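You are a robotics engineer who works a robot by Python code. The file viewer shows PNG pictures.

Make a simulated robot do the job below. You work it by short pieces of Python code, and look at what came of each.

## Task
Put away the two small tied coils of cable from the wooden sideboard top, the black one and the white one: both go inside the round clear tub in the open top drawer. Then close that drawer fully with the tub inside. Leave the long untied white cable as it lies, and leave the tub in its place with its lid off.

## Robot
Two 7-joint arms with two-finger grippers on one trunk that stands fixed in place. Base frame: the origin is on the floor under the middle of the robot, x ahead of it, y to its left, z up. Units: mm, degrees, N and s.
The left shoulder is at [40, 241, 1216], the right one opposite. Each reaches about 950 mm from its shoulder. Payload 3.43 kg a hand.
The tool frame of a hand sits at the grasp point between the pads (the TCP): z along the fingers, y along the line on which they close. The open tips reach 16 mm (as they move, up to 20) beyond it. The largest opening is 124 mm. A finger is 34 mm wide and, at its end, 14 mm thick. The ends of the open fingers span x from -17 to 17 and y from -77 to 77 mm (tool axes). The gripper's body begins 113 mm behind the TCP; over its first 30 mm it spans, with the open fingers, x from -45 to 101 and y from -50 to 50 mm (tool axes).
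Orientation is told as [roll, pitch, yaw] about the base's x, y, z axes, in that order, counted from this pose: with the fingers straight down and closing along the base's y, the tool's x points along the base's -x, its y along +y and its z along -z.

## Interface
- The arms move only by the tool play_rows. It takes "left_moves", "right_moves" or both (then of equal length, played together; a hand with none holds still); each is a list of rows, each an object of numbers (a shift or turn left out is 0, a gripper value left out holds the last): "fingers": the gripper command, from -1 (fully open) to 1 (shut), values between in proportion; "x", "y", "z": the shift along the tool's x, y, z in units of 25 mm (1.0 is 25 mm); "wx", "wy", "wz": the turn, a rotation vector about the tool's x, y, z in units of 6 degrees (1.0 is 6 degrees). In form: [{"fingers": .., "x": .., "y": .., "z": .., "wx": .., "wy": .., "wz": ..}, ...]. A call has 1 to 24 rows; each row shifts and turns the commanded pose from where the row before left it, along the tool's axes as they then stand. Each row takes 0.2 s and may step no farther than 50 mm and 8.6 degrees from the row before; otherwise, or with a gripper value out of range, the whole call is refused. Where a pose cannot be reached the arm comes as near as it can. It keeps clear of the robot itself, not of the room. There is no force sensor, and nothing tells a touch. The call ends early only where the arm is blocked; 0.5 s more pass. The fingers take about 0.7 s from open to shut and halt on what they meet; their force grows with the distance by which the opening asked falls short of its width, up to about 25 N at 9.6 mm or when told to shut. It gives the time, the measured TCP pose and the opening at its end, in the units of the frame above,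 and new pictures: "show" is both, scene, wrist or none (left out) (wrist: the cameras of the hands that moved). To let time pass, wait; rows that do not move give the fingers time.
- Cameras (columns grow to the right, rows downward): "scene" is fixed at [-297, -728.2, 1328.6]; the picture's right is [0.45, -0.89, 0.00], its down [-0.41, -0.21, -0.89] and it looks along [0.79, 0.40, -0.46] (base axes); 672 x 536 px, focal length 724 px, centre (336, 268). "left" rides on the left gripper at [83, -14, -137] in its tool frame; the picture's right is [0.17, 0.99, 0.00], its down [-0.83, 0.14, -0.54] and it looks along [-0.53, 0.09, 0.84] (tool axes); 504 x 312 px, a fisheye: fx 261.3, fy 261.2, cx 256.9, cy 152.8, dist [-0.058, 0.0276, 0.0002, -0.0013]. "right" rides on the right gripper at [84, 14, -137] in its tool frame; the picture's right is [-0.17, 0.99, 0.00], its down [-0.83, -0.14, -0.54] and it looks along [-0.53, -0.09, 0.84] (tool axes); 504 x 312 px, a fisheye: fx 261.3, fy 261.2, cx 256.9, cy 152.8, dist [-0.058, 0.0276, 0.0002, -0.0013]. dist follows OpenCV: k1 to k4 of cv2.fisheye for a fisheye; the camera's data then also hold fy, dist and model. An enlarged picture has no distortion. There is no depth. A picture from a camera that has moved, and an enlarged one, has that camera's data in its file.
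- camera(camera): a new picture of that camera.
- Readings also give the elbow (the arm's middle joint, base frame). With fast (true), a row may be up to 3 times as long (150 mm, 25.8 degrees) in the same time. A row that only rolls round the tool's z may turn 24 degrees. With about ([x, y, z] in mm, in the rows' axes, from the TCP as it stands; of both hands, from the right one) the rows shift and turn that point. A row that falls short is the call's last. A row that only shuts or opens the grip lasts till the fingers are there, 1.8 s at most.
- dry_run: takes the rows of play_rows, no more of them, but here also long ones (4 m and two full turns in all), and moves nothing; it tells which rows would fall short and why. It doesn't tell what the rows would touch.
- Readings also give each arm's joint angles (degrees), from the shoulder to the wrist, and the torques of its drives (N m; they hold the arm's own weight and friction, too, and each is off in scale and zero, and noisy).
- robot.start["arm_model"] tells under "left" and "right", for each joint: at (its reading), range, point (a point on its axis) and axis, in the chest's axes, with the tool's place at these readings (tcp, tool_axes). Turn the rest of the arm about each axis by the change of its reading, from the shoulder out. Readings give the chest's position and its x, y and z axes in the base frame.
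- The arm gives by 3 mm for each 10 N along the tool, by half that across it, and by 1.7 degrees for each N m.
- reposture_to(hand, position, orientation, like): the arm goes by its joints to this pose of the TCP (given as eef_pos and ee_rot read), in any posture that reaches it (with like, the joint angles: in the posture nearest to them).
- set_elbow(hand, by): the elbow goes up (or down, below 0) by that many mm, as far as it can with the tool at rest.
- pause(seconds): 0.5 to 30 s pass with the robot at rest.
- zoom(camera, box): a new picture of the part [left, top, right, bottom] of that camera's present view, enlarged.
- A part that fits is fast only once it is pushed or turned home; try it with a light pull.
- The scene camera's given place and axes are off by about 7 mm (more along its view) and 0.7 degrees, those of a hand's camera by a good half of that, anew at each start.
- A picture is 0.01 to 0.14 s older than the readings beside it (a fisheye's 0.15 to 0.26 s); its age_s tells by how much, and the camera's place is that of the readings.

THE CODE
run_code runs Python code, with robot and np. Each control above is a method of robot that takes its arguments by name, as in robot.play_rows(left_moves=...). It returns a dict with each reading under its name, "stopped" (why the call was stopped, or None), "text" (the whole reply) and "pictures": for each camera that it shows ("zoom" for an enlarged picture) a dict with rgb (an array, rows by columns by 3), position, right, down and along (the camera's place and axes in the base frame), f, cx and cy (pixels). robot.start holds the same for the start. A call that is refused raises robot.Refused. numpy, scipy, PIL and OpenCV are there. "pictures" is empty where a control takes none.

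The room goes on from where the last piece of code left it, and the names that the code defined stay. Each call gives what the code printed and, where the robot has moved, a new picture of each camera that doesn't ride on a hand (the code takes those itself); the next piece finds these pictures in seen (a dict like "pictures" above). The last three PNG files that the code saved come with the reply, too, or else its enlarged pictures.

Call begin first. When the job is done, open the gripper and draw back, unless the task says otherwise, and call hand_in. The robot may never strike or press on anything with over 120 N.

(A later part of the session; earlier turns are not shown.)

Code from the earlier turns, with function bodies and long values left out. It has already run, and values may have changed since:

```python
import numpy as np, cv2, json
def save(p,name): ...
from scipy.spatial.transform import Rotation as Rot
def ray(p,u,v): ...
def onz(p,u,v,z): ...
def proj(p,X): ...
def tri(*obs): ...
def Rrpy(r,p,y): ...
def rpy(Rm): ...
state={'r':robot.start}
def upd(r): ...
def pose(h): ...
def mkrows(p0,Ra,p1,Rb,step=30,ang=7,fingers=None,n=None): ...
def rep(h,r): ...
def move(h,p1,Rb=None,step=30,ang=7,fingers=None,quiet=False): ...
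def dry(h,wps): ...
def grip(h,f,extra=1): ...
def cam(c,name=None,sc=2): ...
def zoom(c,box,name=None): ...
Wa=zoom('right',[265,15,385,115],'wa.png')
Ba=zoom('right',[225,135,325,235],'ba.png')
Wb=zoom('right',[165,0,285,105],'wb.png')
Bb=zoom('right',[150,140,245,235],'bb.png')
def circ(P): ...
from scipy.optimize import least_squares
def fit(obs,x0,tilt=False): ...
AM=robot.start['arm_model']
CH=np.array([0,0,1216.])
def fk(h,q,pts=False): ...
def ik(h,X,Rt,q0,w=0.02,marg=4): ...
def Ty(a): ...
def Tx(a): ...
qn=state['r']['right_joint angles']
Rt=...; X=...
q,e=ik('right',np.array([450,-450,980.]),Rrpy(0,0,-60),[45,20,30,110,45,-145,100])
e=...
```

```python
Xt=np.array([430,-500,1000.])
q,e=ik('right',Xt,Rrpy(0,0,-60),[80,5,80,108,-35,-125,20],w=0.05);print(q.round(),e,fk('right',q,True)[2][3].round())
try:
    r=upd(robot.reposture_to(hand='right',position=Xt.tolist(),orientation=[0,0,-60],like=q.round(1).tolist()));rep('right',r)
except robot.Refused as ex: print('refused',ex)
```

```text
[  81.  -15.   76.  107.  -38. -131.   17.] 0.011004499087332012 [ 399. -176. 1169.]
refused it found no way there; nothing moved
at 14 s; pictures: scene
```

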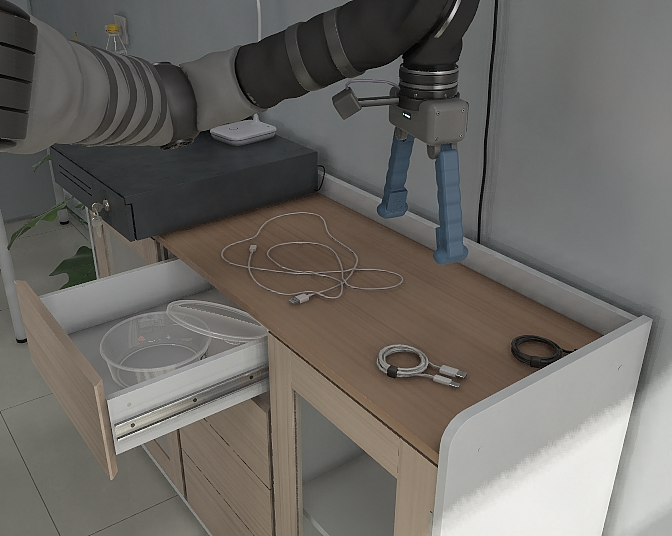

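```python
N=np.array([0.905,-0.426,0]);T=np.array([0.426,0.905,0])
qa=np.array(state['r']['right_joint angles']);qb=np.array([81,-10,78,115,-38,-131,17.])
for s in np.linspace(0,1,11):
    q=qa+(qb-qa)*s;X,Rt,P=fk('right',q,True)
    print(round(s,1),q.round(),X.round(),'n',round(X@N),rpy(Rt).round(),'wrist',P[5].round())
```

```text
0.0 [ 69. -19.  64. 108.  44. 148.  78.] [ 453. -450.  979.] n 601 [ -0.  -0. -40.] wrist [ 452. -449. 1224.]
0.1 [ 70. -18.  66. 109.  36. 120.  72.] [ 342. -524. 1014.] n 533 [-25.  16. -27.] wrist [ 443. -459. 1227.]
0.2 [ 71. -17.  67. 110.  28.  92.  66.] [ 268. -590. 1098.] n 494 [-45.  40. -21.] wrist [ 434. -468. 1230.]
0.3 [ 73. -16.  68. 110.  20.  64.  60.] [ 249. -645. 1200.] n 500 [-68.  69. -26.] wrist [ 425. -478. 1232.]
0.4 [ 74. -16.  70. 111.  11.  36.  54.] [ 287. -689. 1283.] n 553 [ 148.   77. -155.] wrist [ 415. -486. 1234.]
0.5 [ 75. -15.  71. 112.   3.   8.  48.] [ 362. -722. 1317.] n 635 [ 118.   45. -170.] wrist [ 406. -495. 1236.]
0.6 [ 76. -14.  72. 112.  -5. -19.  41.] [ 442. -738. 1289.] n 714 [ 103.   14. -166.] wrist [ 396. -503. 1237.]
0.7 [ 77. -13.  74. 113. -13. -47.  35.] [ 494. -729. 1211.] n 757 [  83.  -12. -152.] wrist [ 386. -510. 1238.]
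0.8 [ 79. -12.  75. 114. -22. -75.  29.] [ 496. -688. 1110.] n 742 [  54.  -28. -126.] wrist [ 376. -517. 1239.]
0.9 [  80.  -11.   77.  114.  -30. -103.   23.] [ 446. -617. 1027.] n 667 [ 21. -22. -95.] wrist [ 366. -524. 1239.]
1.0 [  81.  -10.   78.  115.  -38. -131.   17.] [ 359. -527.  994.] n 550 [  1.   0. -73.] wrist [ 356. -530. 1239.]
at 14 s; pictures: none, as the robot has not moved
```

```python
for s in (0.2,0.45,0.65,0.82,1.0):
    q=qa+(qb-qa)*s;X,Rt=fk('right',q)
    try:
        r=upd(robot.reposture_to(hand='right',position=X.round(1).tolist(),orientation=rpy(Rt).round(2).tolist(),like=q.round(1).tolist()));rep('right',r)
    except robot.Refused as ex: print('refused',s,ex);break
    if np.abs(np.array(r['right_joint angles'])-q).max()>30: print('off plan',q);break
```

```text
right [268.3, -590.4, 1097.0] [-44.6, 40.1, -20.6] w 123.9 elbow [381.9, -164.9, 1106.4] q [69.9, -16.5, 65.0, 109.5, 28.4, 94.5, 63.7] tq [19.63, 0.24, -10.27, 2.63, -0.92, -0.66, 0.19] stopped None
right [321.7, -707.0, 1307.8] [127.9, 61.2, -168.2] w 123.9 elbow [390.0, -174.7, 1129.4] q [74.7, -15.2, 70.8, 111.3, 5.8, 22.5, 51.8] tq [20.16, -0.07, -10.77, 2.82, -0.38, -0.05, 0.01] stopped None
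right [473.9, -737.1, 1255.1] [94.3, 0.4, -160.6] w 123.9 elbow [394.8, -187.2, 1142.1] q [77.0, -13.3, 73.4, 112.4, -8.8, -32.7, 37.7] tq [21.55, 0.95, -10.94, 1.74, 0.38, 0.85, -0.04] stopped None
right [490.8, -676.8, 1092.8] [46.9, -28.4, -119.8] w 123.9 elbow [399.3, -193.8, 1161.5] q [79.4, -11.9, 76.1, 113.9, -23.6, -79.9, 27.2] tq [21.66, 0.46, -10.98, 1.64, 0.39, 0.86, 0.03] stopped None
right [359.9, -527.9, 993.2] [1.1, 0.3, -73.0] w 123.9 elbow [404.0, -206.4, 1175.0] q [82.2, -10.2, 79.1, 115.2, -40.0, -128.7, 15.5] tq [20.53, 0.58, -9.92, 1.66, -0.2, 0.16, 0.0] stopped None
at 24 s; pictures: scene
```

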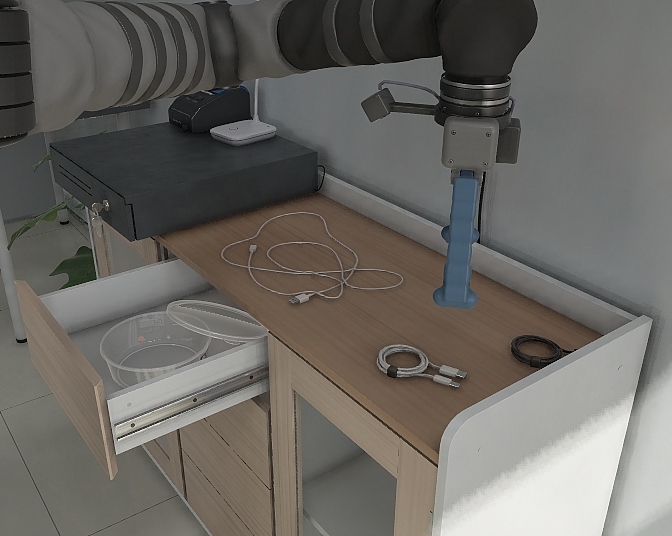

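```python
TC=np.array([476.5,15.5,0])
def tub(n,t,z): return TC+N*n+T*t+np.array([0,0,z])
Y0=-25.2
def Rt_(tilt,yaw=Y0): return Rrpy(0,0,yaw)@Ty(tilt)
print(Rt_(20)[:,2])
wp=[([492,-418,860],Rrpy(0,0,-90)),([492,-418,755],Rrpy(0,0,-90)),([492,-418,870],Rrpy(0,0,-90)),([450,-200,870],Rrpy(0,0,-55)),(tub(-45,0,850),Rt_(0)),(tub(-45,0,690),Rt_(20)),(tub(-18,0,615),Rt_(0))]
dry('right',wp)
wp=[([605,-577,860],Rrpy(0,0,-80)@Ty(-8)),([605,-577,755],Rrpy(0,0,-80)@Ty(-8)),([605,-577,870],Rrpy(0,0,-80)@Ty(-8)),([450,-200,870],Rrpy(0,0,-55)),(tub(-45,0,850),Rt_(0)),(tub(-45,0,690),Rt_(20)),(tub(-18,0,615),Rt_(0))]
dry('right',wp)
```

```text
[-0.30946908  0.14562509 -0.93969262]
right hand would fall short: row 4, 5, 6, 7 (row 4: the arm would meet the robot's body; short by 124.0 mm and 20.0 degrees; another posture of the arm reaches the last pose)
right hand would fall short: row 4, 5, 6, 7 (row 4: the arm would meet the robot's body; short by 135.0 mm and 9.0 degrees; another posture of the arm reaches the last pose)
at 24 s; pictures: scene
```

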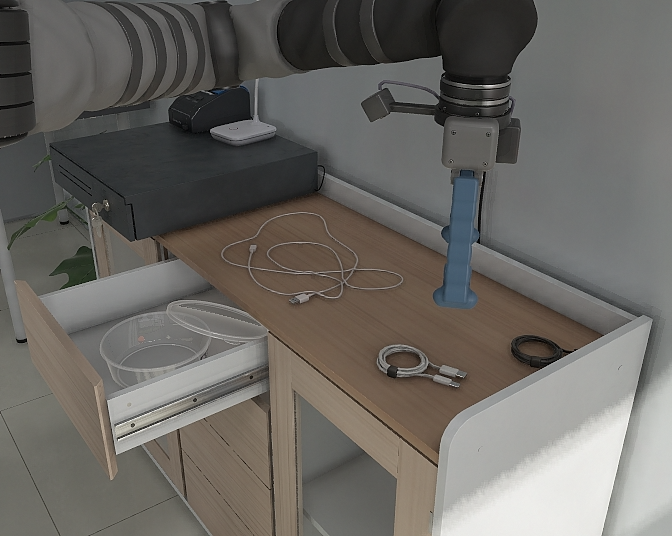

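```python
def scan(h,X,Rt,q3s=(60,30,0,-30,-60,-90,-120),branch=-1):
    rg=np.array(AM[h]['range'])
    for q3 in q3s:
        best=None
        for q5 in (-90,0,90):
          for q7 in (0,120):
            q0=np.array([45,20,q3,80,q5,branch*110,q7],float)
            def res(y):
                q=np.r_[y[:2],q3,y[2:]];Y,Ry=fk(h,q);return np.r_[Y-X,3*np.degrees(Rot.from_matrix(Ry@Rt.T).as_rotvec())]
            s=least_squares(res,np.r_[q0[:2],q0[3:]],method='lm',max_nfev=200)
            q=np.r_[s.x[:2],q3,s.x[2:]];q=(q+180)%360-180
            if np.linalg.norm(s.fun)<1 and q[5]*branch>0 and q[3]>0 and abs(q[1])<90: best=q;break
          if best is not None: break
        if best is None: print('   ',q3,'none');continue
        print('   ',best.round(),'elbow',fk(h,best,True)[2][3].round(),'OK' if np.all((best>rg[:,0])&(best<rg[:,1])) else 'limit')
for nm,X,Rt in [('white',[492,-418,750],Rrpy(0,0,-90)),('white up',[492,-418,870],Rrpy(0,0,-90)),('black t8',[605,-577,750],Rrpy(0,0,-80)@Ty(-8)),('mid',[500,-200,850],Rrpy(0,0,-55)),('tub up',tub(-45,0,850),Rt_(0)),('tub tilt',tub(-45,0,690),Rt_(20)),('tub',tub(-18,0,615),Rt_(0))]:
    print(nm);scan('right',np.array(X,float),Rt)
```

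```text
white
    [  43.  -18.   60.   91.   -3. -123.   75.] elbow [ 293. -151.  965.] OK
    [  25.   -1.   30.   91.   46. -148.  117.] elbow [ 220. -252.  896.] OK
    [  18.   27.    0.   91.   81. -140.  144.] elbow [ 168. -408.  914.] OK
    [  25.   49.  -30.   91.   91. -113.  147.] elbow [ 171. -509. 1001.] OK
    [ 43.  60. -60.  91.  96. -94. 146.] elbow [ 193. -544. 1074.] OK
    [ 64.  62. -90.  91.  99. -80. 144.] elbow [ 217. -552. 1129.] OK
    [  85.   60. -120.   91.  104.  -66.  141.] elbow [ 246. -544. 1183.] OK
white up
    [  54.  -21.   60.  100.   -4. -140.   78.] elbow [ 335. -138. 1023.] OK
    30 none
    0 none
    [  35.   56.  -30.  100.  111. -130.  163.] elbow [ 186. -536. 1052.] OK
    [  54.   66.  -60.  100.  111. -109.  156.] elbow [ 192. -564. 1126.] OK
    [ 77.  68. -90. 100. 112. -95. 152.] elbow [ 201. -570. 1180.] OK
    [ 101.   66. -120.  100.  114.  -82.  147.] elbow [ 216. -564. 1233.] OK
black t8
    [ 57.   9.  60.  43. -19. -96.  65.] elbow [ 348. -327. 1035.] OK
    [  49.   18.   30.   43.   16. -105.   80.] elbow [ 316. -367. 1008.] OK
    [  45.   29.    0.   43.   46. -106.   93.] elbow [ 291. -416. 1012.] OK
    [ 49.  39. -30.  43.  70. -99. 100.] elbow [ 280. -457. 1040.] OK
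    [ 57.  45. -60.  43.  89. -89. 102.] elbow [ 282. -481. 1077.] OK
    [ 68.  47. -90.  43. 105. -79. 101.] elbow [ 293. -488. 1115.] OK
    [  79.   45. -120.   43.  124.  -68.   97.] elbow [ 311. -481. 1150.] OK
mid
    [  53.  -50.   60.  105.  -29. -117.   47.] elbow [ 253.   24. 1075.] limit
    [  34.  -37.   30.  105.   11. -150.   81.] elbow [233. -35. 980.] limit
    0 none
    [  34.   24.  -30.  105.  131. -180. -176.] elbow [ 254. -373.  948.] limit
    [  53.   40.  -60.  105.  108. -125.  154.] elbow [ 288. -454. 1048.] OK
    [  75.   44.  -90.  105.  108. -100.  147.] elbow [ 315. -474. 1144.] OK
    [  98.   40. -120.  105.  111.  -76.  140.] elbow [ 339. -454. 1240.] OK
tub up
    [ 47. -80.  60. 100. -52. -94.  34.] elbow [ 119.  114. 1164.] limit
    [  23.  -74.   30.  100.  -41. -105.   41.] elbow [ 111.  107. 1121.] limit
    [  11.  -55.    0.  100.   -5. -136.   68.] elbow [ 112.   57. 1014.] limit
    -30 none
    [  47.    6.  -60.  100.  111. -152.  161.] elbow [ 319. -255.  977.] OK
    [  73.   13.  -90.  100.  108. -108.  147.] elbow [ 388. -296. 1110.] OK
    [  99.    6. -120.  100.  114.  -71.  135.] elbow [ 405. -255. 1259.] OK
tub tilt
    [  40.  -54.   60.   71.  -29. -109.   46.] elbow [ 205.   40. 1046.] limit
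    [  26.  -45.   30.   71.   -1. -125.   64.] elbow [184.   7. 987.] limit
    [  21.  -28.    0.   71.   41. -142.   92.] elbow [184. -67. 926.] limit
    [  26.   -8.  -30.   71.   77. -139.  114.] elbow [ 225. -172.  906.] OK
    [  40.    6.  -60.   71.   95. -116.  116.] elbow [ 290. -249.  946.] OK
    [ 58.  10. -90.  71. 109. -91. 111.] elbow [ 350. -275. 1022.] OK
    [  75.    6. -120.   71.  127.  -66.  100.] elbow [ 391. -249. 1108.] OK
tub
    [ 32. -56.  60.  69. -48. -72.  35.] elbow [ 175.   47. 1032.] limit
    [ 18. -47.  30.  69. -28. -86.  47.] elbow [148.  17. 978.] limit
    [  13.  -31.    0.   69.    2. -102.   68.] elbow [140. -53. 917.] limit
    [  18.  -11.  -30.   69.   35. -111.   93.] elbow [ 178. -153.  887.] OK
    [  32.    2.  -60.   69.   61. -103.  110.] elbow [ 249. -230.  914.] OK
    [ 50.   7. -90.  69.  78. -86. 118.] elbow [ 320. -256.  979.] OK
    [  67.    2. -120.   69.   94.  -64.  120.] elbow [ 372. -230. 1060.] OK
at 24 s; pictures: none, as the robot has not moved
```

```python
qa=np.array(state['r']['right_joint angles'])
Xt=np.array([480,-450,930.]);Rt=Rrpy(0,0,-70)
qb,e=ik('right',Xt,Rt,[75,68,-80,100,112,-105,135],w=0.05);print(qb.round(),e)
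for s in np.linspace(0,1,11):
    q=qa+(qb-qa)*s;X,Rt,P=fk('right',q,True)
    print(round(s,1),q.round(),X.round(),'n',round(X@N),rpy(Rt).round(),'wrist',P[5].round(),'elbow',P[3].round())
```

```text
[  76.   73.  -79.  102.  119. -107.  133.] 0.007871521133225258
0.0 [  82.  -10.   79.  115.  -40. -129.   16.] [ 359. -528.  994.] n 550 [  1.   0. -73.] wrist [ 355. -530. 1239.] elbow [ 403. -207. 1172.]
0.1 [  82.   -2.   63.  114.  -24. -127.   27.] [ 401. -633. 1114.] n 632 [ 16. -23. -88.] wrist [ 330. -543. 1331.] elbow [ 405. -257. 1176.]
0.2 [  81.    6.   47.  113.   -8. -124.   39.] [ 427. -686. 1266.] n 679 [  39.  -39. -106.] wrist [ 311. -528. 1413.] elbow [ 400. -305. 1180.]
0.3 [  80.   15.   32.  111.    8. -122.   51.] [ 456. -673. 1410.] n 699 [  66.  -49. -123.] wrist [ 306. -490. 1475.] elbow [ 390. -350. 1183.]
0.4 [  80.   23.   16.  110.   24. -120.   62.] [ 500. -606. 1509.] n 711 [  89.  -54. -132.] wrist [ 319. -440. 1512.] elbow [ 374. -393. 1186.]
0.5 [  79.   31.   -0.  109.   40. -118.   74.] [ 561. -516. 1534.] n 728 [  97.  -61. -127.] wrist [ 351. -392. 1519.] elbow [ 353. -432. 1187.]
0.6 [  78.   40.  -16.  107.   56. -116.   86.] [ 625. -437. 1479.] n 752 [  80.  -67. -101.] wrist [ 395. -356. 1495.] elbow [ 327. -469. 1188.]
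0.7 [  78.   48.  -32.  106.   72. -113.   98.] [ 665. -394. 1358.] n 770 [ 46. -60. -64.] wrist [ 441. -341. 1442.] elbow [ 297. -503. 1188.]
0.8 [  77.   56.  -48.  105.   88. -111.  109.] [ 658. -393. 1203.] n 763 [ 27. -42. -50.] wrist [ 479. -353. 1365.] elbow [ 261. -533. 1187.]
0.9 [  77.   65.  -63.  103.  103. -109.  121.] [ 593. -419. 1050.] n 715 [ 15. -20. -54.] wrist [ 495. -392. 1273.] elbow [ 220. -560. 1187.]
1.0 [  76.   73.  -79.  102.  119. -107.  133.] [ 480. -450.  930.] n 626 [  0.  -0. -70.] wrist [ 480. -450. 1175.] elbow [ 174. -583. 1188.]
at 24 s; pictures: none, as the robot has not moved
```

```python
Xt=np.array([580,-540,880.]);Rt=Rrpy(0,0,-60)@Ty(-15)
scan('right',Xt,Rt,q3s=(60,40,20,0,-20,-40,-60,-80))
dry('right',[(Xt,Rt)])
```

```text
[  59.   -8.   60.   81.  -18. -112.   37.] elbow [ 362. -219. 1040.] OK
    [  47.    2.   40.   81.   12. -129.   59.] elbow [ 325. -274.  986.] OK
    [  39.   16.   20.   81.   46. -142.   86.] elbow [ 281. -355.  963.] OK
    [  36.   33.    0.   81.   71. -140.  103.] elbow [ 245. -440.  984.] OK
    [  39.   47.  -20.   81.   83. -127.  109.] elbow [ 225. -501. 1033.] OK
    [  47.   56.  -40.   81.   89. -115.  110.] elbow [ 219. -533. 1083.] OK
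    [  59.   61.  -60.   81.   94. -104.  109.] elbow [ 220. -549. 1125.] OK
    [ 72.  63. -80.  81.  97. -96. 109.] elbow [ 225. -555. 1162.] OK
every row is in reach
at 24 s; pictures: scene
```

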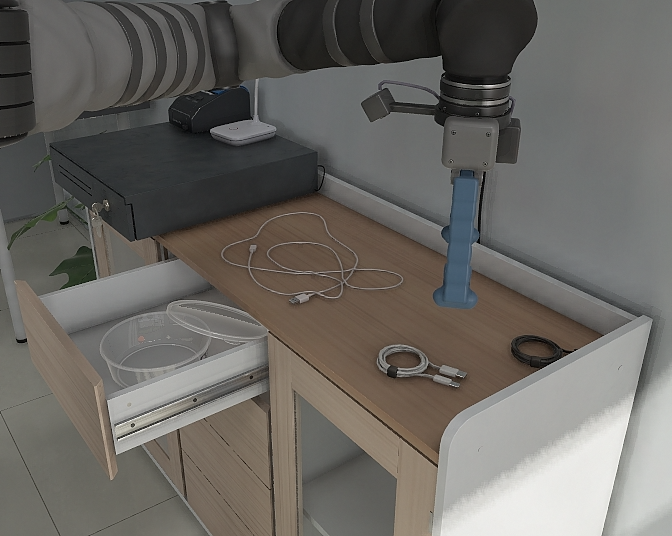

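```python
Xt=np.array([580,-540,890.])
r=move('right',Xt,Rt)
for ql in ([47,2,40,81,12,-129,59],[37,24,10,81,60,-142,96],[39,47,-20,81,83,-127,109],[53,59,-50,81,92,-110,110],[72,63,-80,81,97,-96,109]):
    try:
        r=upd(robot.reposture_to(hand='right',position=Xt.tolist(),orientation=rpy(Rt).round(2).tolist(),like=ql));rep('right',r)
    except robot.Refused as ex: print('refused',ql,ex);break
R3=cam('right','r3.png')
```

```text
right [579.1, -539.3, 890.3] [-0.4, -14.6, -59.9] w 123.9 elbow [384.5, -192.9, 1090.3] q [68.5, -11.6, 72.9, 81.3, -35.0, -101.1, 26.4] tq [24.55, 0.51, -10.17, 4.37, -0.01, 0.53, -0.05] stopped None
right [579.8, -540.5, 889.5] [-0.1, -15.1, -60.0] w 123.9 elbow [333.4, -263.8, 996.8] q [49.5, 0.4, 42.3, 81.5, 8.2, -128.9, 56.5] tq [22.51, 3.48, -6.52, 7.46, -0.14, 0.35, -0.09] stopped None
right [579.6, -539.8, 889.9] [0.2, -14.9, -59.9] w 123.9 elbow [272.6, -383.4, 967.9] q [38.1, 21.8, 13.7, 81.5, 57.7, -146.0, 94.5] tq [21.03, 8.0, 0.39, 7.66, -0.22, 0.21, 0.04] stopped None
right [580.1, -539.8, 889.6] [-0.1, -15.3, -59.6] w 123.9 elbow [225.5, -501.9, 1035.2] q [39.8, 47.3, -20.5, 81.7, 84.2, -128.4, 109.6] tq [19.71, 9.57, 5.65, 5.82, -0.34, 0.38, -0.04] stopped None
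right [579.2, -540.2, 889.0] [0.2, -14.9, -59.8] w 123.9 elbow [219.1, -542.6, 1107.3] q [52.8, 58.9, -48.5, 81.5, 92.5, -111.2, 110.1] tq [19.19, 7.66, 7.57, 3.21, -0.32, 0.25, -0.12] stopped None
right [580.3, -540.4, 889.7] [0.1, -14.9, -59.7] w 123.9 elbow [225.1, -554.2, 1157.6] q [70.9, 63.3, -76.7, 81.3, 97.6, -98.4, 108.9] tq [19.73, 4.09, 8.09, 1.35, -0.32, 0.21, -0.02] stopped None
at 35 s; pictures: scene, r3.png
```

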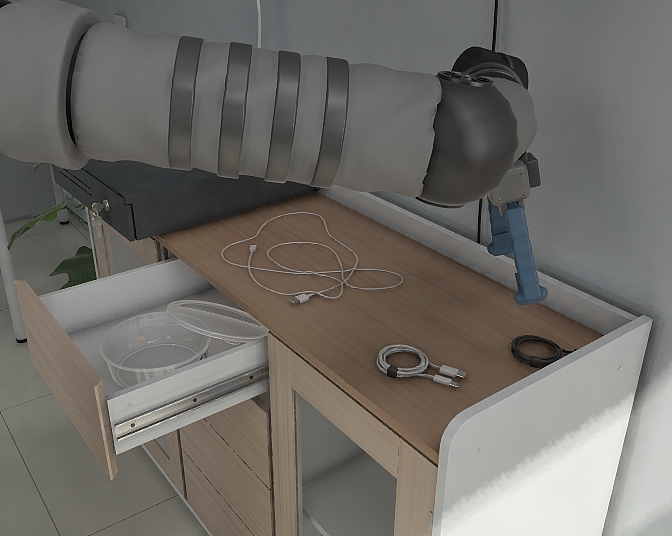

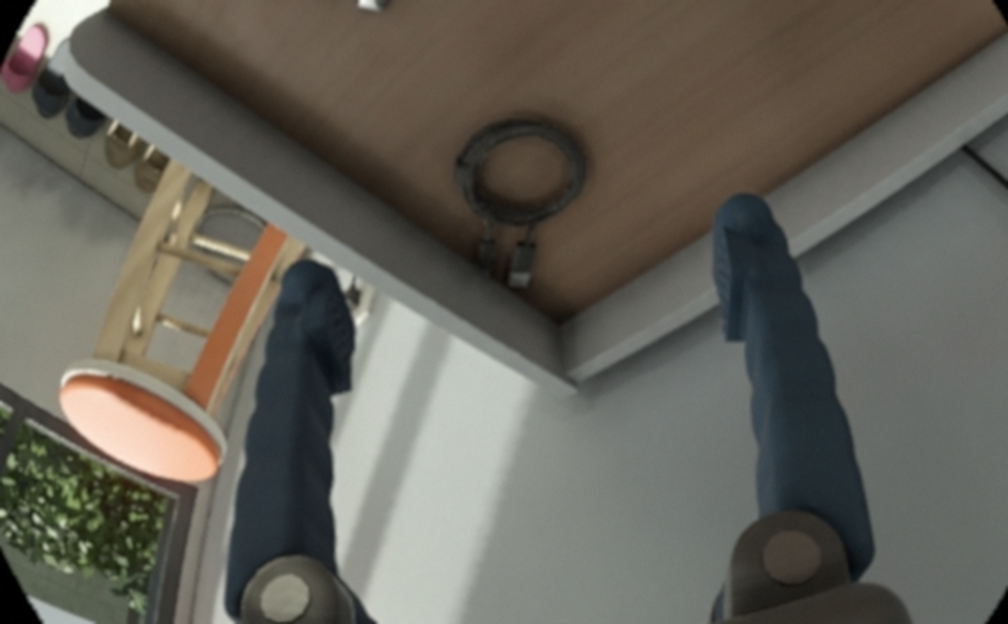

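```python
Bc=zoom('right',[210,50,310,165],'bc.png')
wp=[([492,-418,860],Rrpy(0,0,-90)),([492,-418,755],Rrpy(0,0,-90)),([492,-418,870],Rrpy(0,0,-90)),([480,-200,860],Rrpy(0,0,-55)),(tub(-45,0,820),Rt_(0)),(tub(-45,0,690),Rt_(20)),(tub(-18,0,615),Rt_(0))]
dry('right',wp)
r=move('right',[492,-400,840],Rrpy(0,0,-90))
r=upd(robot.pause(seconds=0.5));rep('right',r)
R4=cam('right','r4.png')
c=proj(R4,[492,-445,755])[0];print(c)
Wc=zoom('right',[c[0]-75,max(0,c[1]-80),c[0]+75,c[1]+70],'wc.png')
```

```text
every row is in reach
right [494.1, -398.0, 840.8] [0.0, -0.3, -90.5] w 123.9 elbow [209.9, -560.2, 1149.5] q [66.5, 65.2, -80.4, 100.2, 107.2, -96.3, 154.8] tq [18.14, 3.98, 8.1, 2.62, -0.16, 0.13, 0.02] stopped None
right [494.1, -398.0, 840.8] [-0.1, -0.3, -90.5] w 123.9 elbow [209.9, -560.2, 1149.5] q [66.6, 65.2, -80.4, 100.1, 107.3, -96.4, 154.8] tq [17.19, 3.42, 8.16, 2.02, -0.09, 0.23, 0.01] stopped None
[263.5251219  141.78446803]
at 37 s; pictures: scene, bc.png, r4.png, wc.png
```

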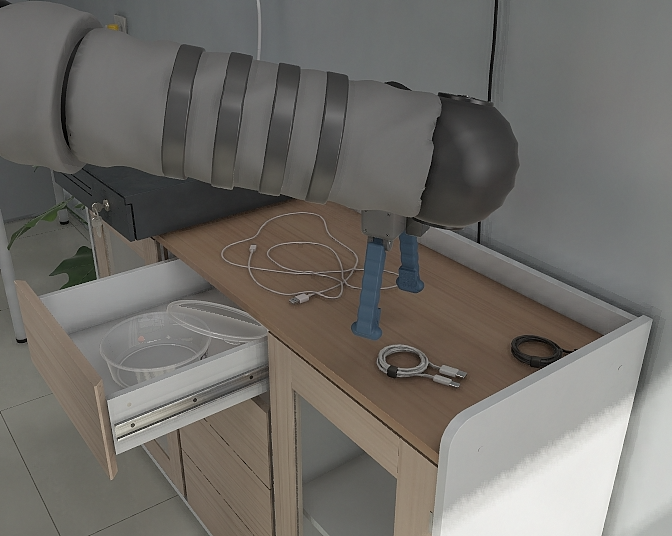

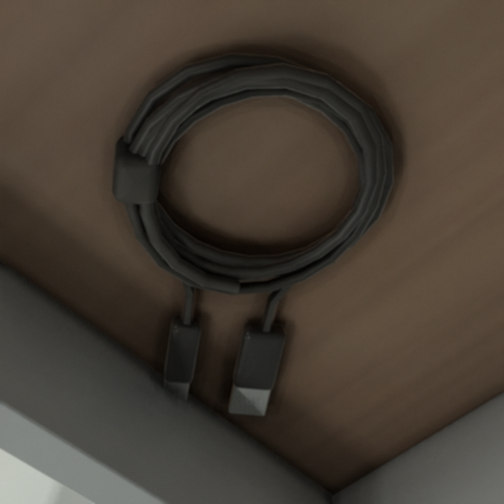

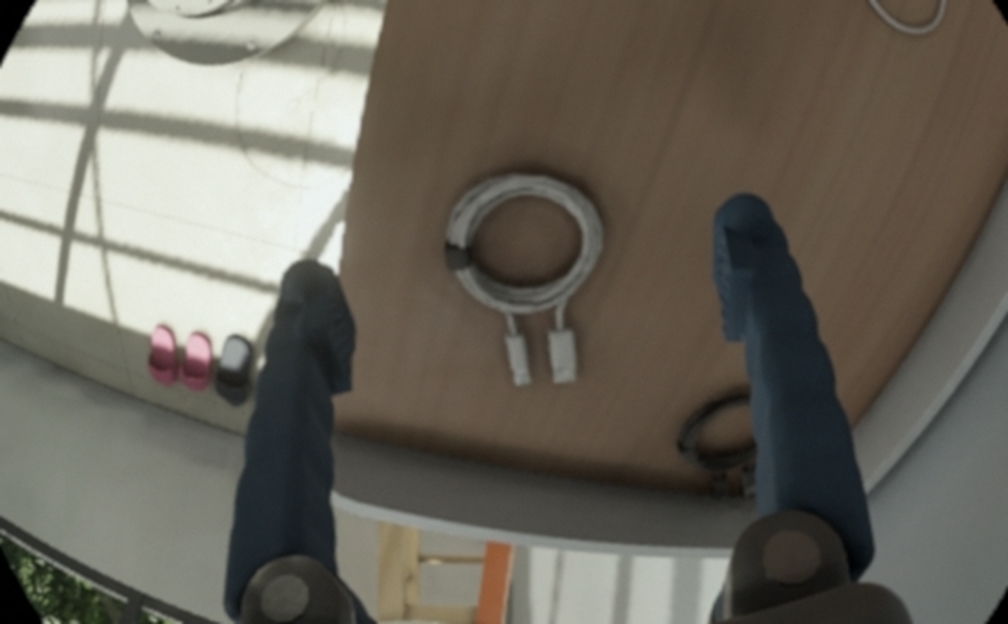

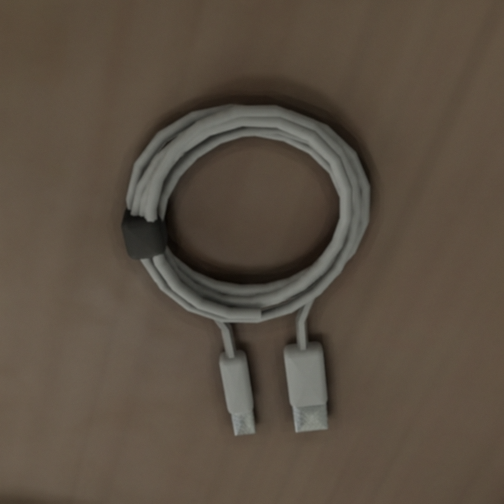

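```python
F={'tie':[(Wa,250,170),(Wb,253,140),(Wc,143,238)],
'wend':[(Wa,207,314),(Wb,237,315),(Wc,261,315)],
'A1':[(Wa,74,406),(Wb,114,432),(Wc,295,431)],'A2':[(Wa,88,432),(Wb,138,460),(Wc,327,429)],
'C1':[(Wa,43,357),(Wb,67,372),(Wc,235,435)],'C2':[(Wa,54,375),(Wb,83,391),(Wc,255,433)],
'bA1':[(Ba,132,363),(Bb,143,364),(Bc,229,411)],'bA2':[(Ba,157,380),(Bb,171,382),(Bc,265,414)],
'corner':[(Ba,146,472),(Bb,192,478),(Bc,333,491)],'bend':[(Ba,238,277),(Bb,221,272),(Bc,239,288)]}
for k,o in F.items(): print(k,tri(*o),'| a-c',tri(o[0],o[2]),'| b-c',tri(o[1],o[2]))
```

```text
tie (array([ 461.1, -418.4,  766.2]), [0.6, 2.3, 2.8]) | a-c (array([ 462.2, -418.8,  765.7]), [1.7, 1.7]) | b-c (array([ 461.2, -418.9,  765.4]), [2.5, 2.5])
wend (array([ 491.7, -449.8,  768.7]), [0.0, 2.5, 2.5]) | a-c (array([ 493. , -450.3,  768.2]), [1.2, 1.2]) | b-c (array([ 491.7, -449.9,  768.4]), [2.5, 2.5])
A1 (array([ 495.8, -504.9,  761.6]), [0.5, 2.0, 2.3]) | a-c (array([ 496.9, -505.2,  761.2]), [1.4, 1.4]) | b-c (array([ 496. , -505.9,  760.5]), [2.1, 2.1])
A2 (array([ 507.1, -505.6,  761.9]), [0.0, 2.4, 2.4]) | a-c (array([ 508.3, -506.2,  761.5]), [1.2, 1.2]) | b-c (array([ 507.1, -505.7,  761.8]), [2.4, 2.4])
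C1 (array([ 474.4, -504.3,  760. ]), [0.4, 2.0, 2.4]) | a-c (array([ 475.4, -504.8,  759.6]), [1.4, 1.4]) | b-c (array([ 474.6, -504.4,  760. ]), [2.2, 2.2])
C2 (array([ 481.6, -504.4,  760.5]), [0.1, 2.4, 2.4]) | a-c (array([ 482.9, -504.9,  760. ]), [1.1, 1.1]) | b-c (array([ 481.6, -504.8,  759.9]), [2.4, 2.4])
bA1 (array([ 626.6, -655.5,  762.2]), [1.2, 1.1, 0.0]) | a-c (array([ 626.6, -655.3,  763.1]), [0.6, 0.6]) | b-c (array([ 628.9, -660.7,  756.1]), [0.3, 0.3])
bA2 (array([ 637.4, -652.9,  762.9]), [1.2, 1.3, 0.5]) | a-c (array([ 638.1, -653.1,  763.1]), [0.7, 0.7]) | b-c (array([ 642. , -661.9,  752.7]), [0.2, 0.2])
corner (array([ 678.4, -687.1,  756.8]), [1.6, 0.9, 0.7]) | a-c (array([ 678.4, -687. ,  757.4]), [1.2, 1.2]) | b-c (array([ 679.9, -689.9,  753.2]), [0.0, 0.0])
bend (array([ 608.4, -601. ,  771.8]), [1.0, 1.5, 0.5]) | a-c (array([ 608.5, -600.8,  773. ]), [0.2, 0.2]) | b-c (array([ 612.1, -608.2,  761.9]), [0.4, 0.4])
at 37 s; pictures: none, as the robot has not moved
```

```python
print(circ([onz(Wc,u,v,761) for u,v in [(245,105),(320,122),(370,195),(350,262),(262,322),(190,308),(140,260),(128,195),(160,130)]]))
r=move('right',[492,-420,800],Rrpy(0,0,-90),fingers=-0.6,step=20)
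r=upd(robot.pause(seconds=0.5));rep('right',r)
R5=cam('right','r5.png')
Wd=zoom('right',[160,50,380,250],'wd.png')
s=zoom('scene',[340,290,490,410],'s.png')
```

```text
(array([ 494.6, -421.6]), 36.1)
right [489.5, -421.2, 798.8] [0.1, 0.1, -89.9] w 98.7 elbow [201.7, -561.8, 1140.2] q [63.5, 65.5, -82.6, 96.0, 103.1, -88.7, 147.5] tq [17.31, 4.78, 7.92, 1.9, -0.01, 0.16, 0.03] stopped None
right [489.6, -421.2, 798.9] [0.1, 0.1, -89.9] w 98.7 elbow [201.7, -561.8, 1140.2] q [63.5, 65.5, -82.6, 96.0, 103.2, -88.7, 147.5] tq [17.03, 5.53, 8.18, 1.74, -0.08, 0.28, -0.01] stopped None
at 39 s; pictures: scene, r5.png, wd.png, s.png
```

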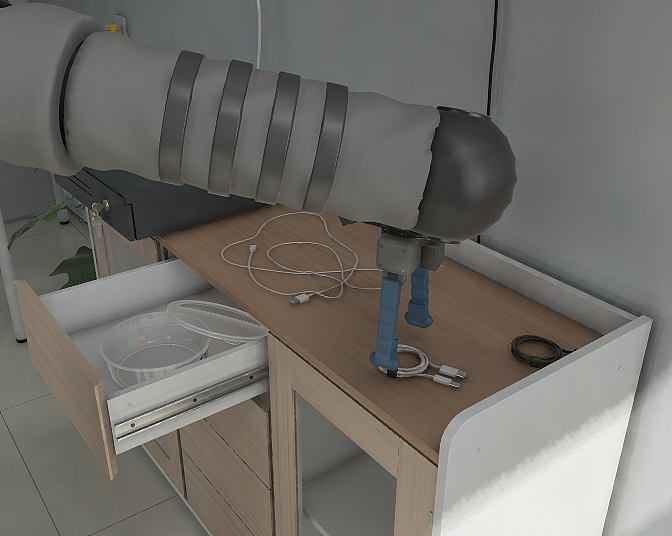

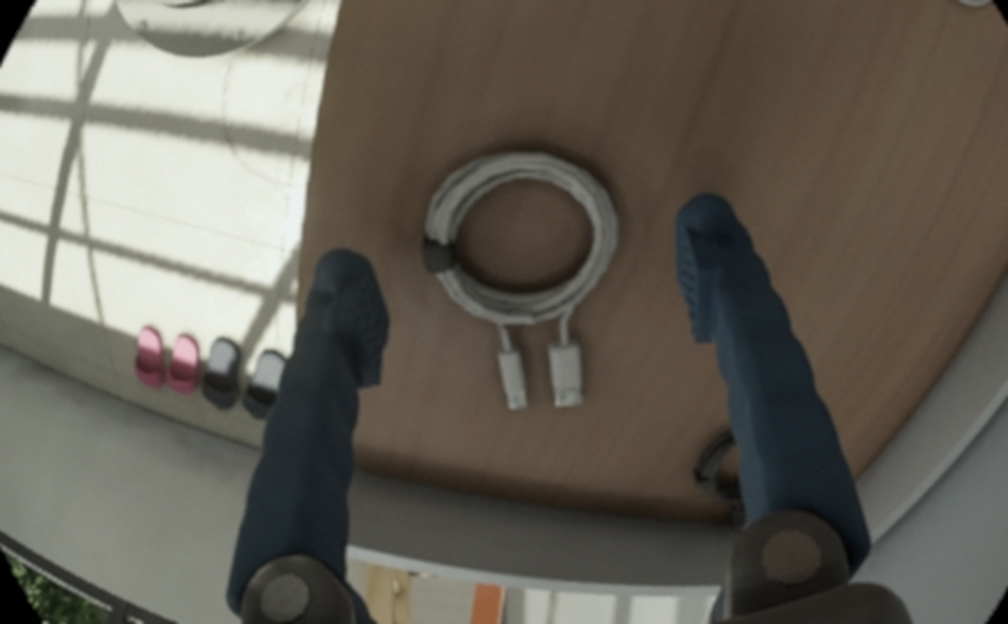

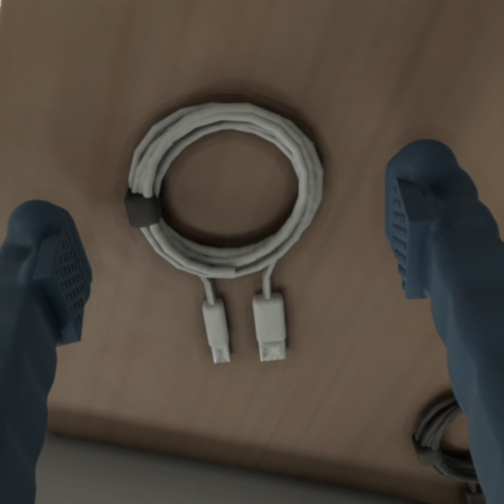

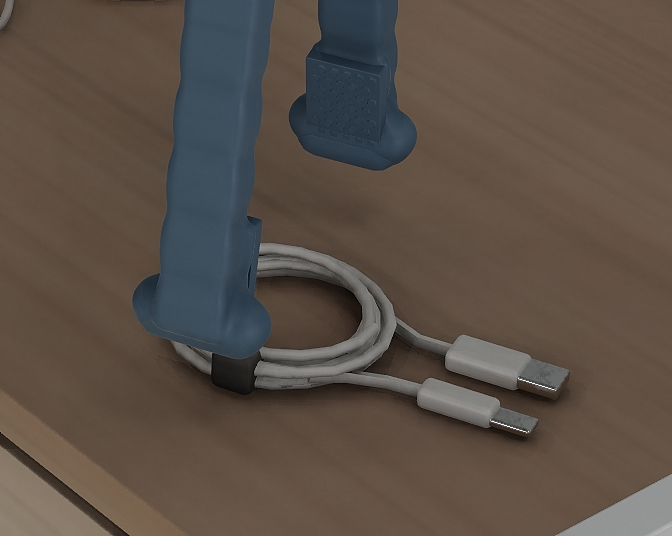

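```python
ptsd=[(228,103),(285,118),(322,165),(312,220),(235,277),(175,262),(130,180),(160,122)]
for z in (755,761): print(z,circ([onz(Wd,u,v,z) for u,v in ptsd]))
print(tri((Wd,143,211),(Wc,143,238),(Wb,253,140),(Wa,250,170)),tri((Wd,235,272),(Wc,261,315),(Wb,237,315),(Wa,207,314)))
print('with scene', tri((Wd,235,272),(s,372,326)), tri((Wd,143,211),(s,236,365)))
# finger symmetry check
P,Rm=pose('right')
for uv in [(81,340),(407,298)]:
    o,d=ray(Wd,*uv); ot=Rm.T@(o-P); dt=Rm.T@d
    print([ (ot+dt*(zz-ot[2])/dt[2]).round(1) for zz in (-20,-15)])
r=move('right',[492,-422,782],Rrpy(0,0,-90),step=10)
def steps(h,d,n,extra=1):
    for i in range(n):
        P,Rm=pose(h);v=Rm.T@np.array(d,float)/25
        r=upd(robot.play_rows(**{h+'_moves':[dict(x=float(v[0]),y=float(v[1]),z=float(v[2]))]+[{}]*extra}))
        print(r[h+'_eef_pos'],r[h+'_ee_rot'],r[h+'_grip_width'],r[h+'_joint torques'],r['stopped'])
        if r['stopped']: break
steps('right',[0,0,-2.5],4)
s=zoom('scene',[360,320,460,400],'s.png')
```

```text
755 (array([ 494.4, -425. ]), 36.9)
761 (array([ 494.8, -422.1]), 35.6)
(array([ 461.9, -418.9,  765.9]), [2.7, 1.9, 3.2, 1.5]) (array([ 492.3, -450. ,  768.7]), [1.7, 2.0, 3.1, 0.5])
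with scene (array([ 493.2, -463.7,  751.4]), [1.2, 1.2]) (array([ 460.6, -431.2,  747.2]), [2.0, 2.0])
[array([-12.2, -41.1, -20. ]), array([-16.3, -43.6, -15. ])]
[array([-12.5,  54. , -20. ]), array([-16.6,  55.6, -15. ])]
right [492.5, -421.4, 782.0] [0.1, 0.1, -89.9] w 98.7 elbow [204.6, -557.2, 1133.6] q [62.0, 64.5, -82.7, 94.2, 101.7, -86.7, 146.2] tq [16.36, 4.86, 8.14, 2.44, -0.22, 0.37, -0.04] stopped None
[493.4, -422.6, 779.7] [0.1, 0.1, -89.9] 98.7 [16.33, 5.4, 8.23, 1.89, -0.24, 0.32, -0.1] None
[493.1, -422.2, 777.5] [0.1, 0.1, -89.9] 98.7 [17.24, 4.73, 7.92, 2.55, -0.28, 0.38, -0.03] None
[491.7, -422.0, 776.2] [0.1, 0.1, -89.9] 98.7 [16.93, 5.78, 7.5, 2.06, -0.22, 0.43, -0.06] None
[493.3, -421.7, 772.2] [0.1, 0.1, -89.9] 98.7 [16.93, 5.29, 7.73, 2.22, -0.15, 0.35, -0.01] None
at 42 s; pictures: scene, s.png
```

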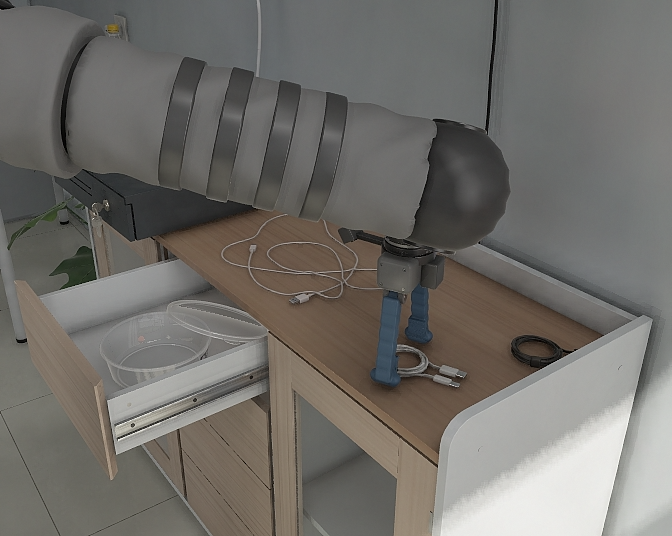

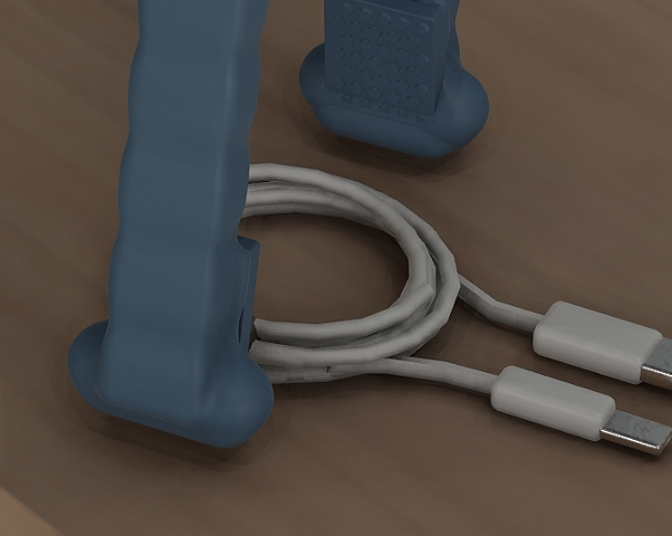

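```python
steps('right',[-3,0,0],1)
def track(a,b,box):
    A=cv2.cvtColor(a['rgb'],cv2.COLOR_RGB2LAB)[...,2].astype(np.float32);B=cv2.cvtColor(b['rgb'],cv2.COLOR_RGB2LAB)[...,2].astype(np.float32)
    x0,y0,x1,y1=box;res=cv2.matchTemplate(B,A[y0:y1,x0:x1],cv2.TM_SQDIFF);m=cv2.minMaxLoc(res)[2]
    return m[0]-x0,m[1]-y0
s0=zoom('scene',[360,320,460,400]);prev=0
for i in range(4):
    steps('right',[0,0,-2],1,extra=2)
    s=zoom('scene',[360,320,460,400],'s.png');d=track(s0,s,(50,330,230,460));d2=track(s0,s,(290,50,490,165));print(d,d2)
    if d[1]-prev<4: print('contact?');break
    prev=d[1]
```

```text
[490.0, -422.7, 773.4] [0.1, 0.1, -89.9] 98.7 [16.54, 6.1, 7.75, 2.81, -0.13, 0.37, 0.07] None
[490.4, -421.7, 770.0] [0.1, 0.1, -89.9] 98.7 [16.9, 6.0, 8.22, 2.1, -0.13, 0.28, 0.02] None
(-1, 10) (-1, 9)
[489.2, -421.7, 769.1] [0.1, 0.1, -89.9] 98.7 [16.73, 5.67, 7.44, 1.91, -0.15, 0.47, -0.01] None
(-2, 17) (-3, 16)
[489.3, -421.7, 768.9] [0.0, 0.1, -89.9] 99.1 [15.1, 4.93, 7.7, 2.28, -0.28, 0.52, 0.04] None
(-2, 18) (-2, 17)
contact?
at 45 s; pictures: scene, s.png
```

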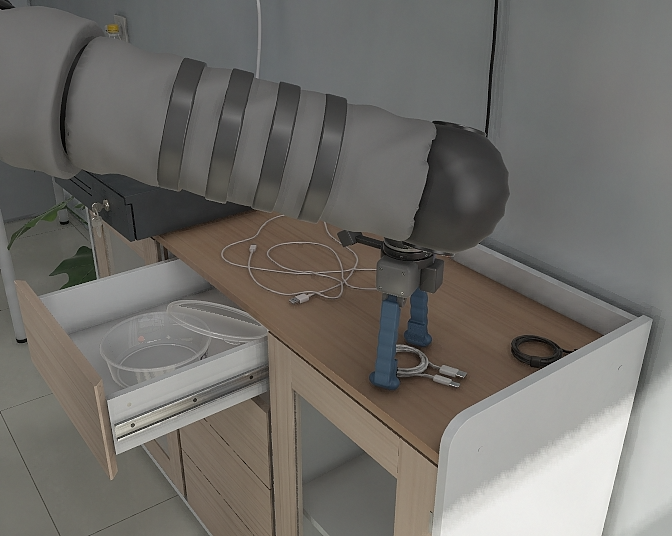

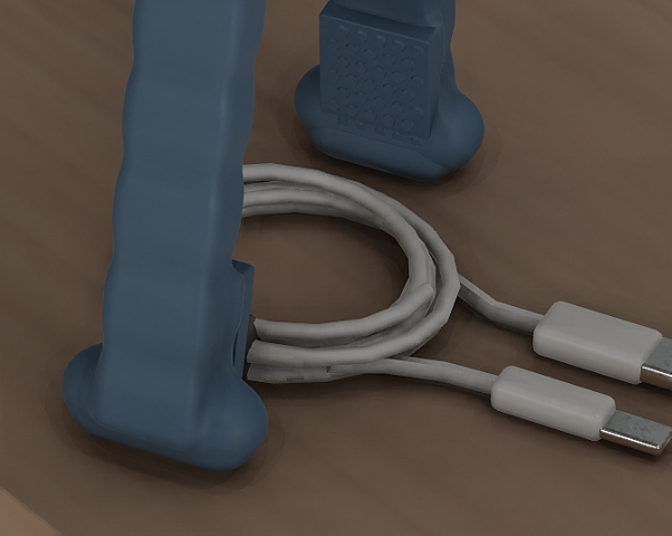

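```python
steps('right',[0,0,4.5],1)
steps('right',[0,-4,0],1)
r=upd(robot.play_rows(right_moves=[{'fingers':f} for f in (-0.5,-0.4,-0.3,-0.22,-0.14,-0.06,0.02)]+[{}]*3));rep('right',r)
s=zoom('scene',[360,320,480,410],'s.png')
We=zoom('right',[160,40,380,250],'we.png')
```

```text
[491.0, -421.7, 770.4] [0.1, 0.1, -89.9] 98.8 [17.25, 6.36, 8.12, 2.18, -0.09, 0.26, 0.01] None
[490.6, -425.8, 771.8] [0.1, 0.1, -89.9] 98.8 [16.51, 6.37, 8.42, 1.85, -0.06, 0.41, 0.01] None
right [490.5, -426.0, 771.7] [0.1, 0.1, -89.9] w 69.9 elbow [201.5, -562.6, 1129.4] q [60.6, 64.4, -82.7, 93.3, 100.5, -84.9, 144.9] tq [17.05, 5.64, 7.79, 2.28, -0.11, 0.3, -0.1] stopped None
at 50 s; pictures: scene, s.png, we.png
```

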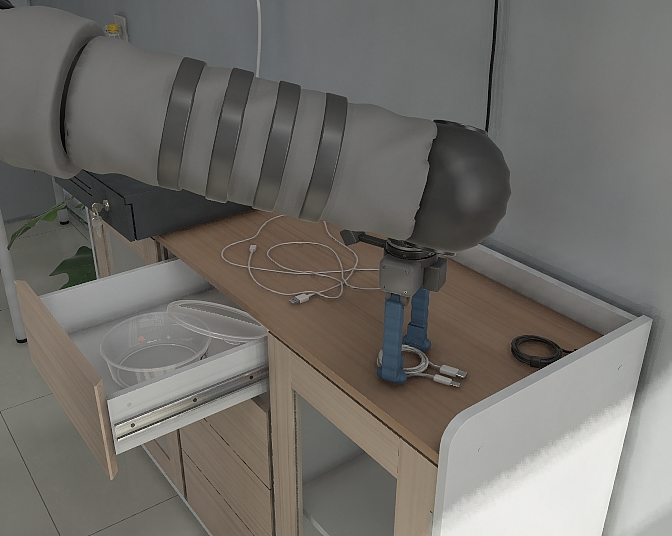

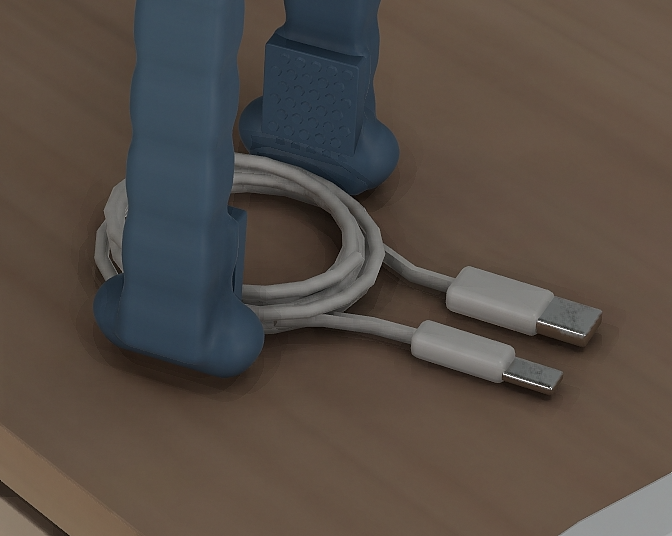

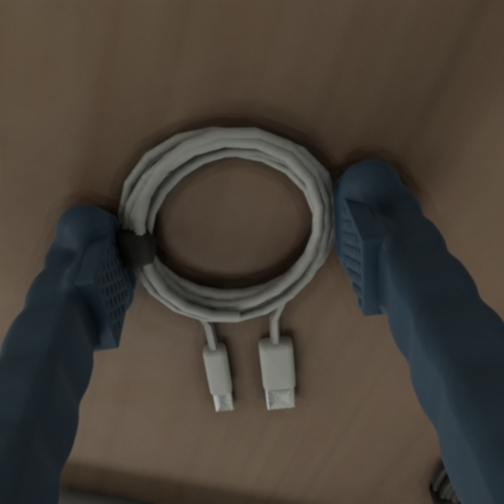

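```python
steps('right',[0,0,6],1);steps('right',[0,0,12],2)
r=upd(robot.pause(seconds=1));rep('right',r)
s=zoom('scene',[360,305,480,405],'s.png')
Wf=zoom('right',[160,40,380,250],'we.png')
```

```text
[489.8, -426.5, 777.0] [0.2, 0.1, -89.9] 69.9 [17.39, 5.92, 8.82, 2.61, -0.03, 0.19, -0.02] None
[489.8, -425.6, 789.2] [0.1, 0.1, -89.9] 69.9 [17.45, 4.98, 8.47, 2.25, -0.15, 0.19, -0.1] None
[491.9, -424.7, 801.3] [0.1, 0.1, -89.9] 69.9 [17.78, 5.87, 8.52, 2.48, -0.06, 0.27, 0.07] None
right [491.9, -424.6, 801.3] [0.1, 0.1, -89.9] w 69.9 elbow [201.4, -561.4, 1140.3] q [63.3, 65.9, -82.0, 95.8, 103.4, -89.0, 146.9] tq [16.53, 4.68, 8.44, 2.38, -0.1, 0.34, 0.02] stopped None
at 53 s; pictures: scene, s.png, we.png
```

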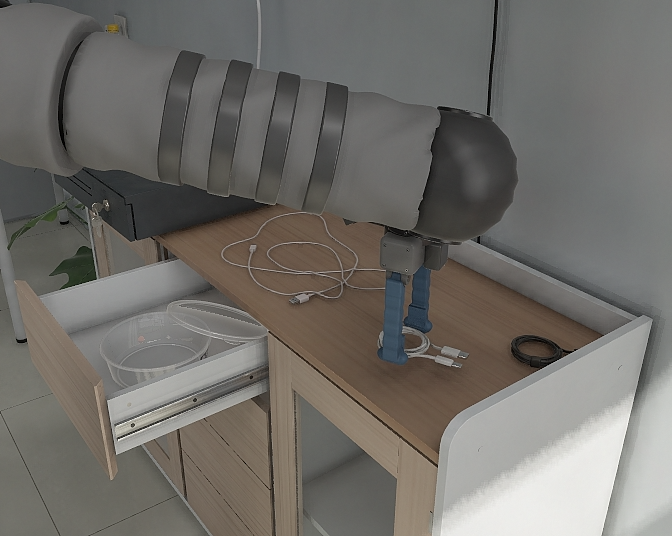

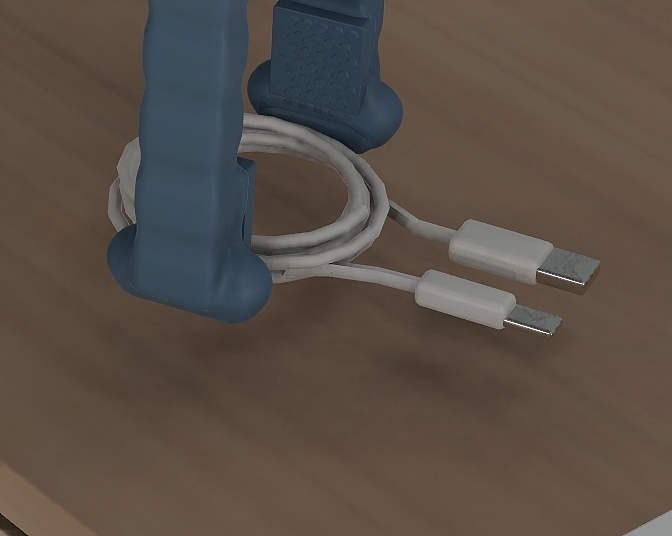

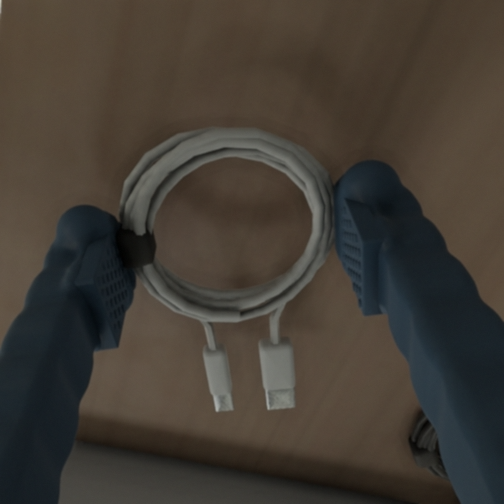

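```python
r=move('right',[490,-424,835],Rrpy(0,0,-90),step=15)
dry('right',[([470,-200,835],Rrpy(0,0,-55)),(tub(-40,0,820),Rt_(0))])
r=move('right',[470,-200,835],Rrpy(0,0,-55),step=20,ang=4)
r=move('right',tub(-40,0,820),Rt_(0),step=20,ang=4)
r=upd(robot.pause(seconds=0.5));rep('right',r)
R6=cam('right','r6.png')
Tc=zoom('right',[160,20,380,230],'tc.png')
```

```text
right [489.1, -425.6, 833.5] [0.1, 0.1, -89.9] w 69.9 elbow [196.9, -567.2, 1149.8] q [66.2, 67.7, -81.2, 98.7, 107.0, -93.5, 149.3] tq [17.16, 4.25, 8.37, 1.9, -0.02, 0.13, 0.0] stopped None
every row is in reach
right [469.5, -198.8, 834.5] [-0.3, -0.2, -55.3] w 69.9 elbow [304.5, -481.9, 1119.8] q [69.1, 45.8, -85.7, 110.0, 104.8, -102.9, 151.8] tq [20.04, 1.08, 8.71, 3.67, -0.09, 0.31, -0.07] stopped None
right [439.7, 30.2, 823.0] [0.3, 0.0, -25.0] w 69.9 elbow [382.5, -298.1, 1092.1] q [69.7, 13.9, -90.2, 98.5, 103.4, -106.3, 143.7] tq [21.1, -2.28, 8.76, 3.73, -0.09, 0.17, -0.03] stopped None
right [439.9, 30.3, 822.8] [0.2, 0.0, -24.9] w 69.9 elbow [379.3, -297.2, 1090.4] q [69.7, 13.8, -90.2, 98.3, 103.4, -106.3, 143.5] tq [21.85, -2.63, 8.29, 3.97, -0.2, 0.26, 0.02] stopped None
at 61 s; pictures: scene, r6.png, tc.png
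```

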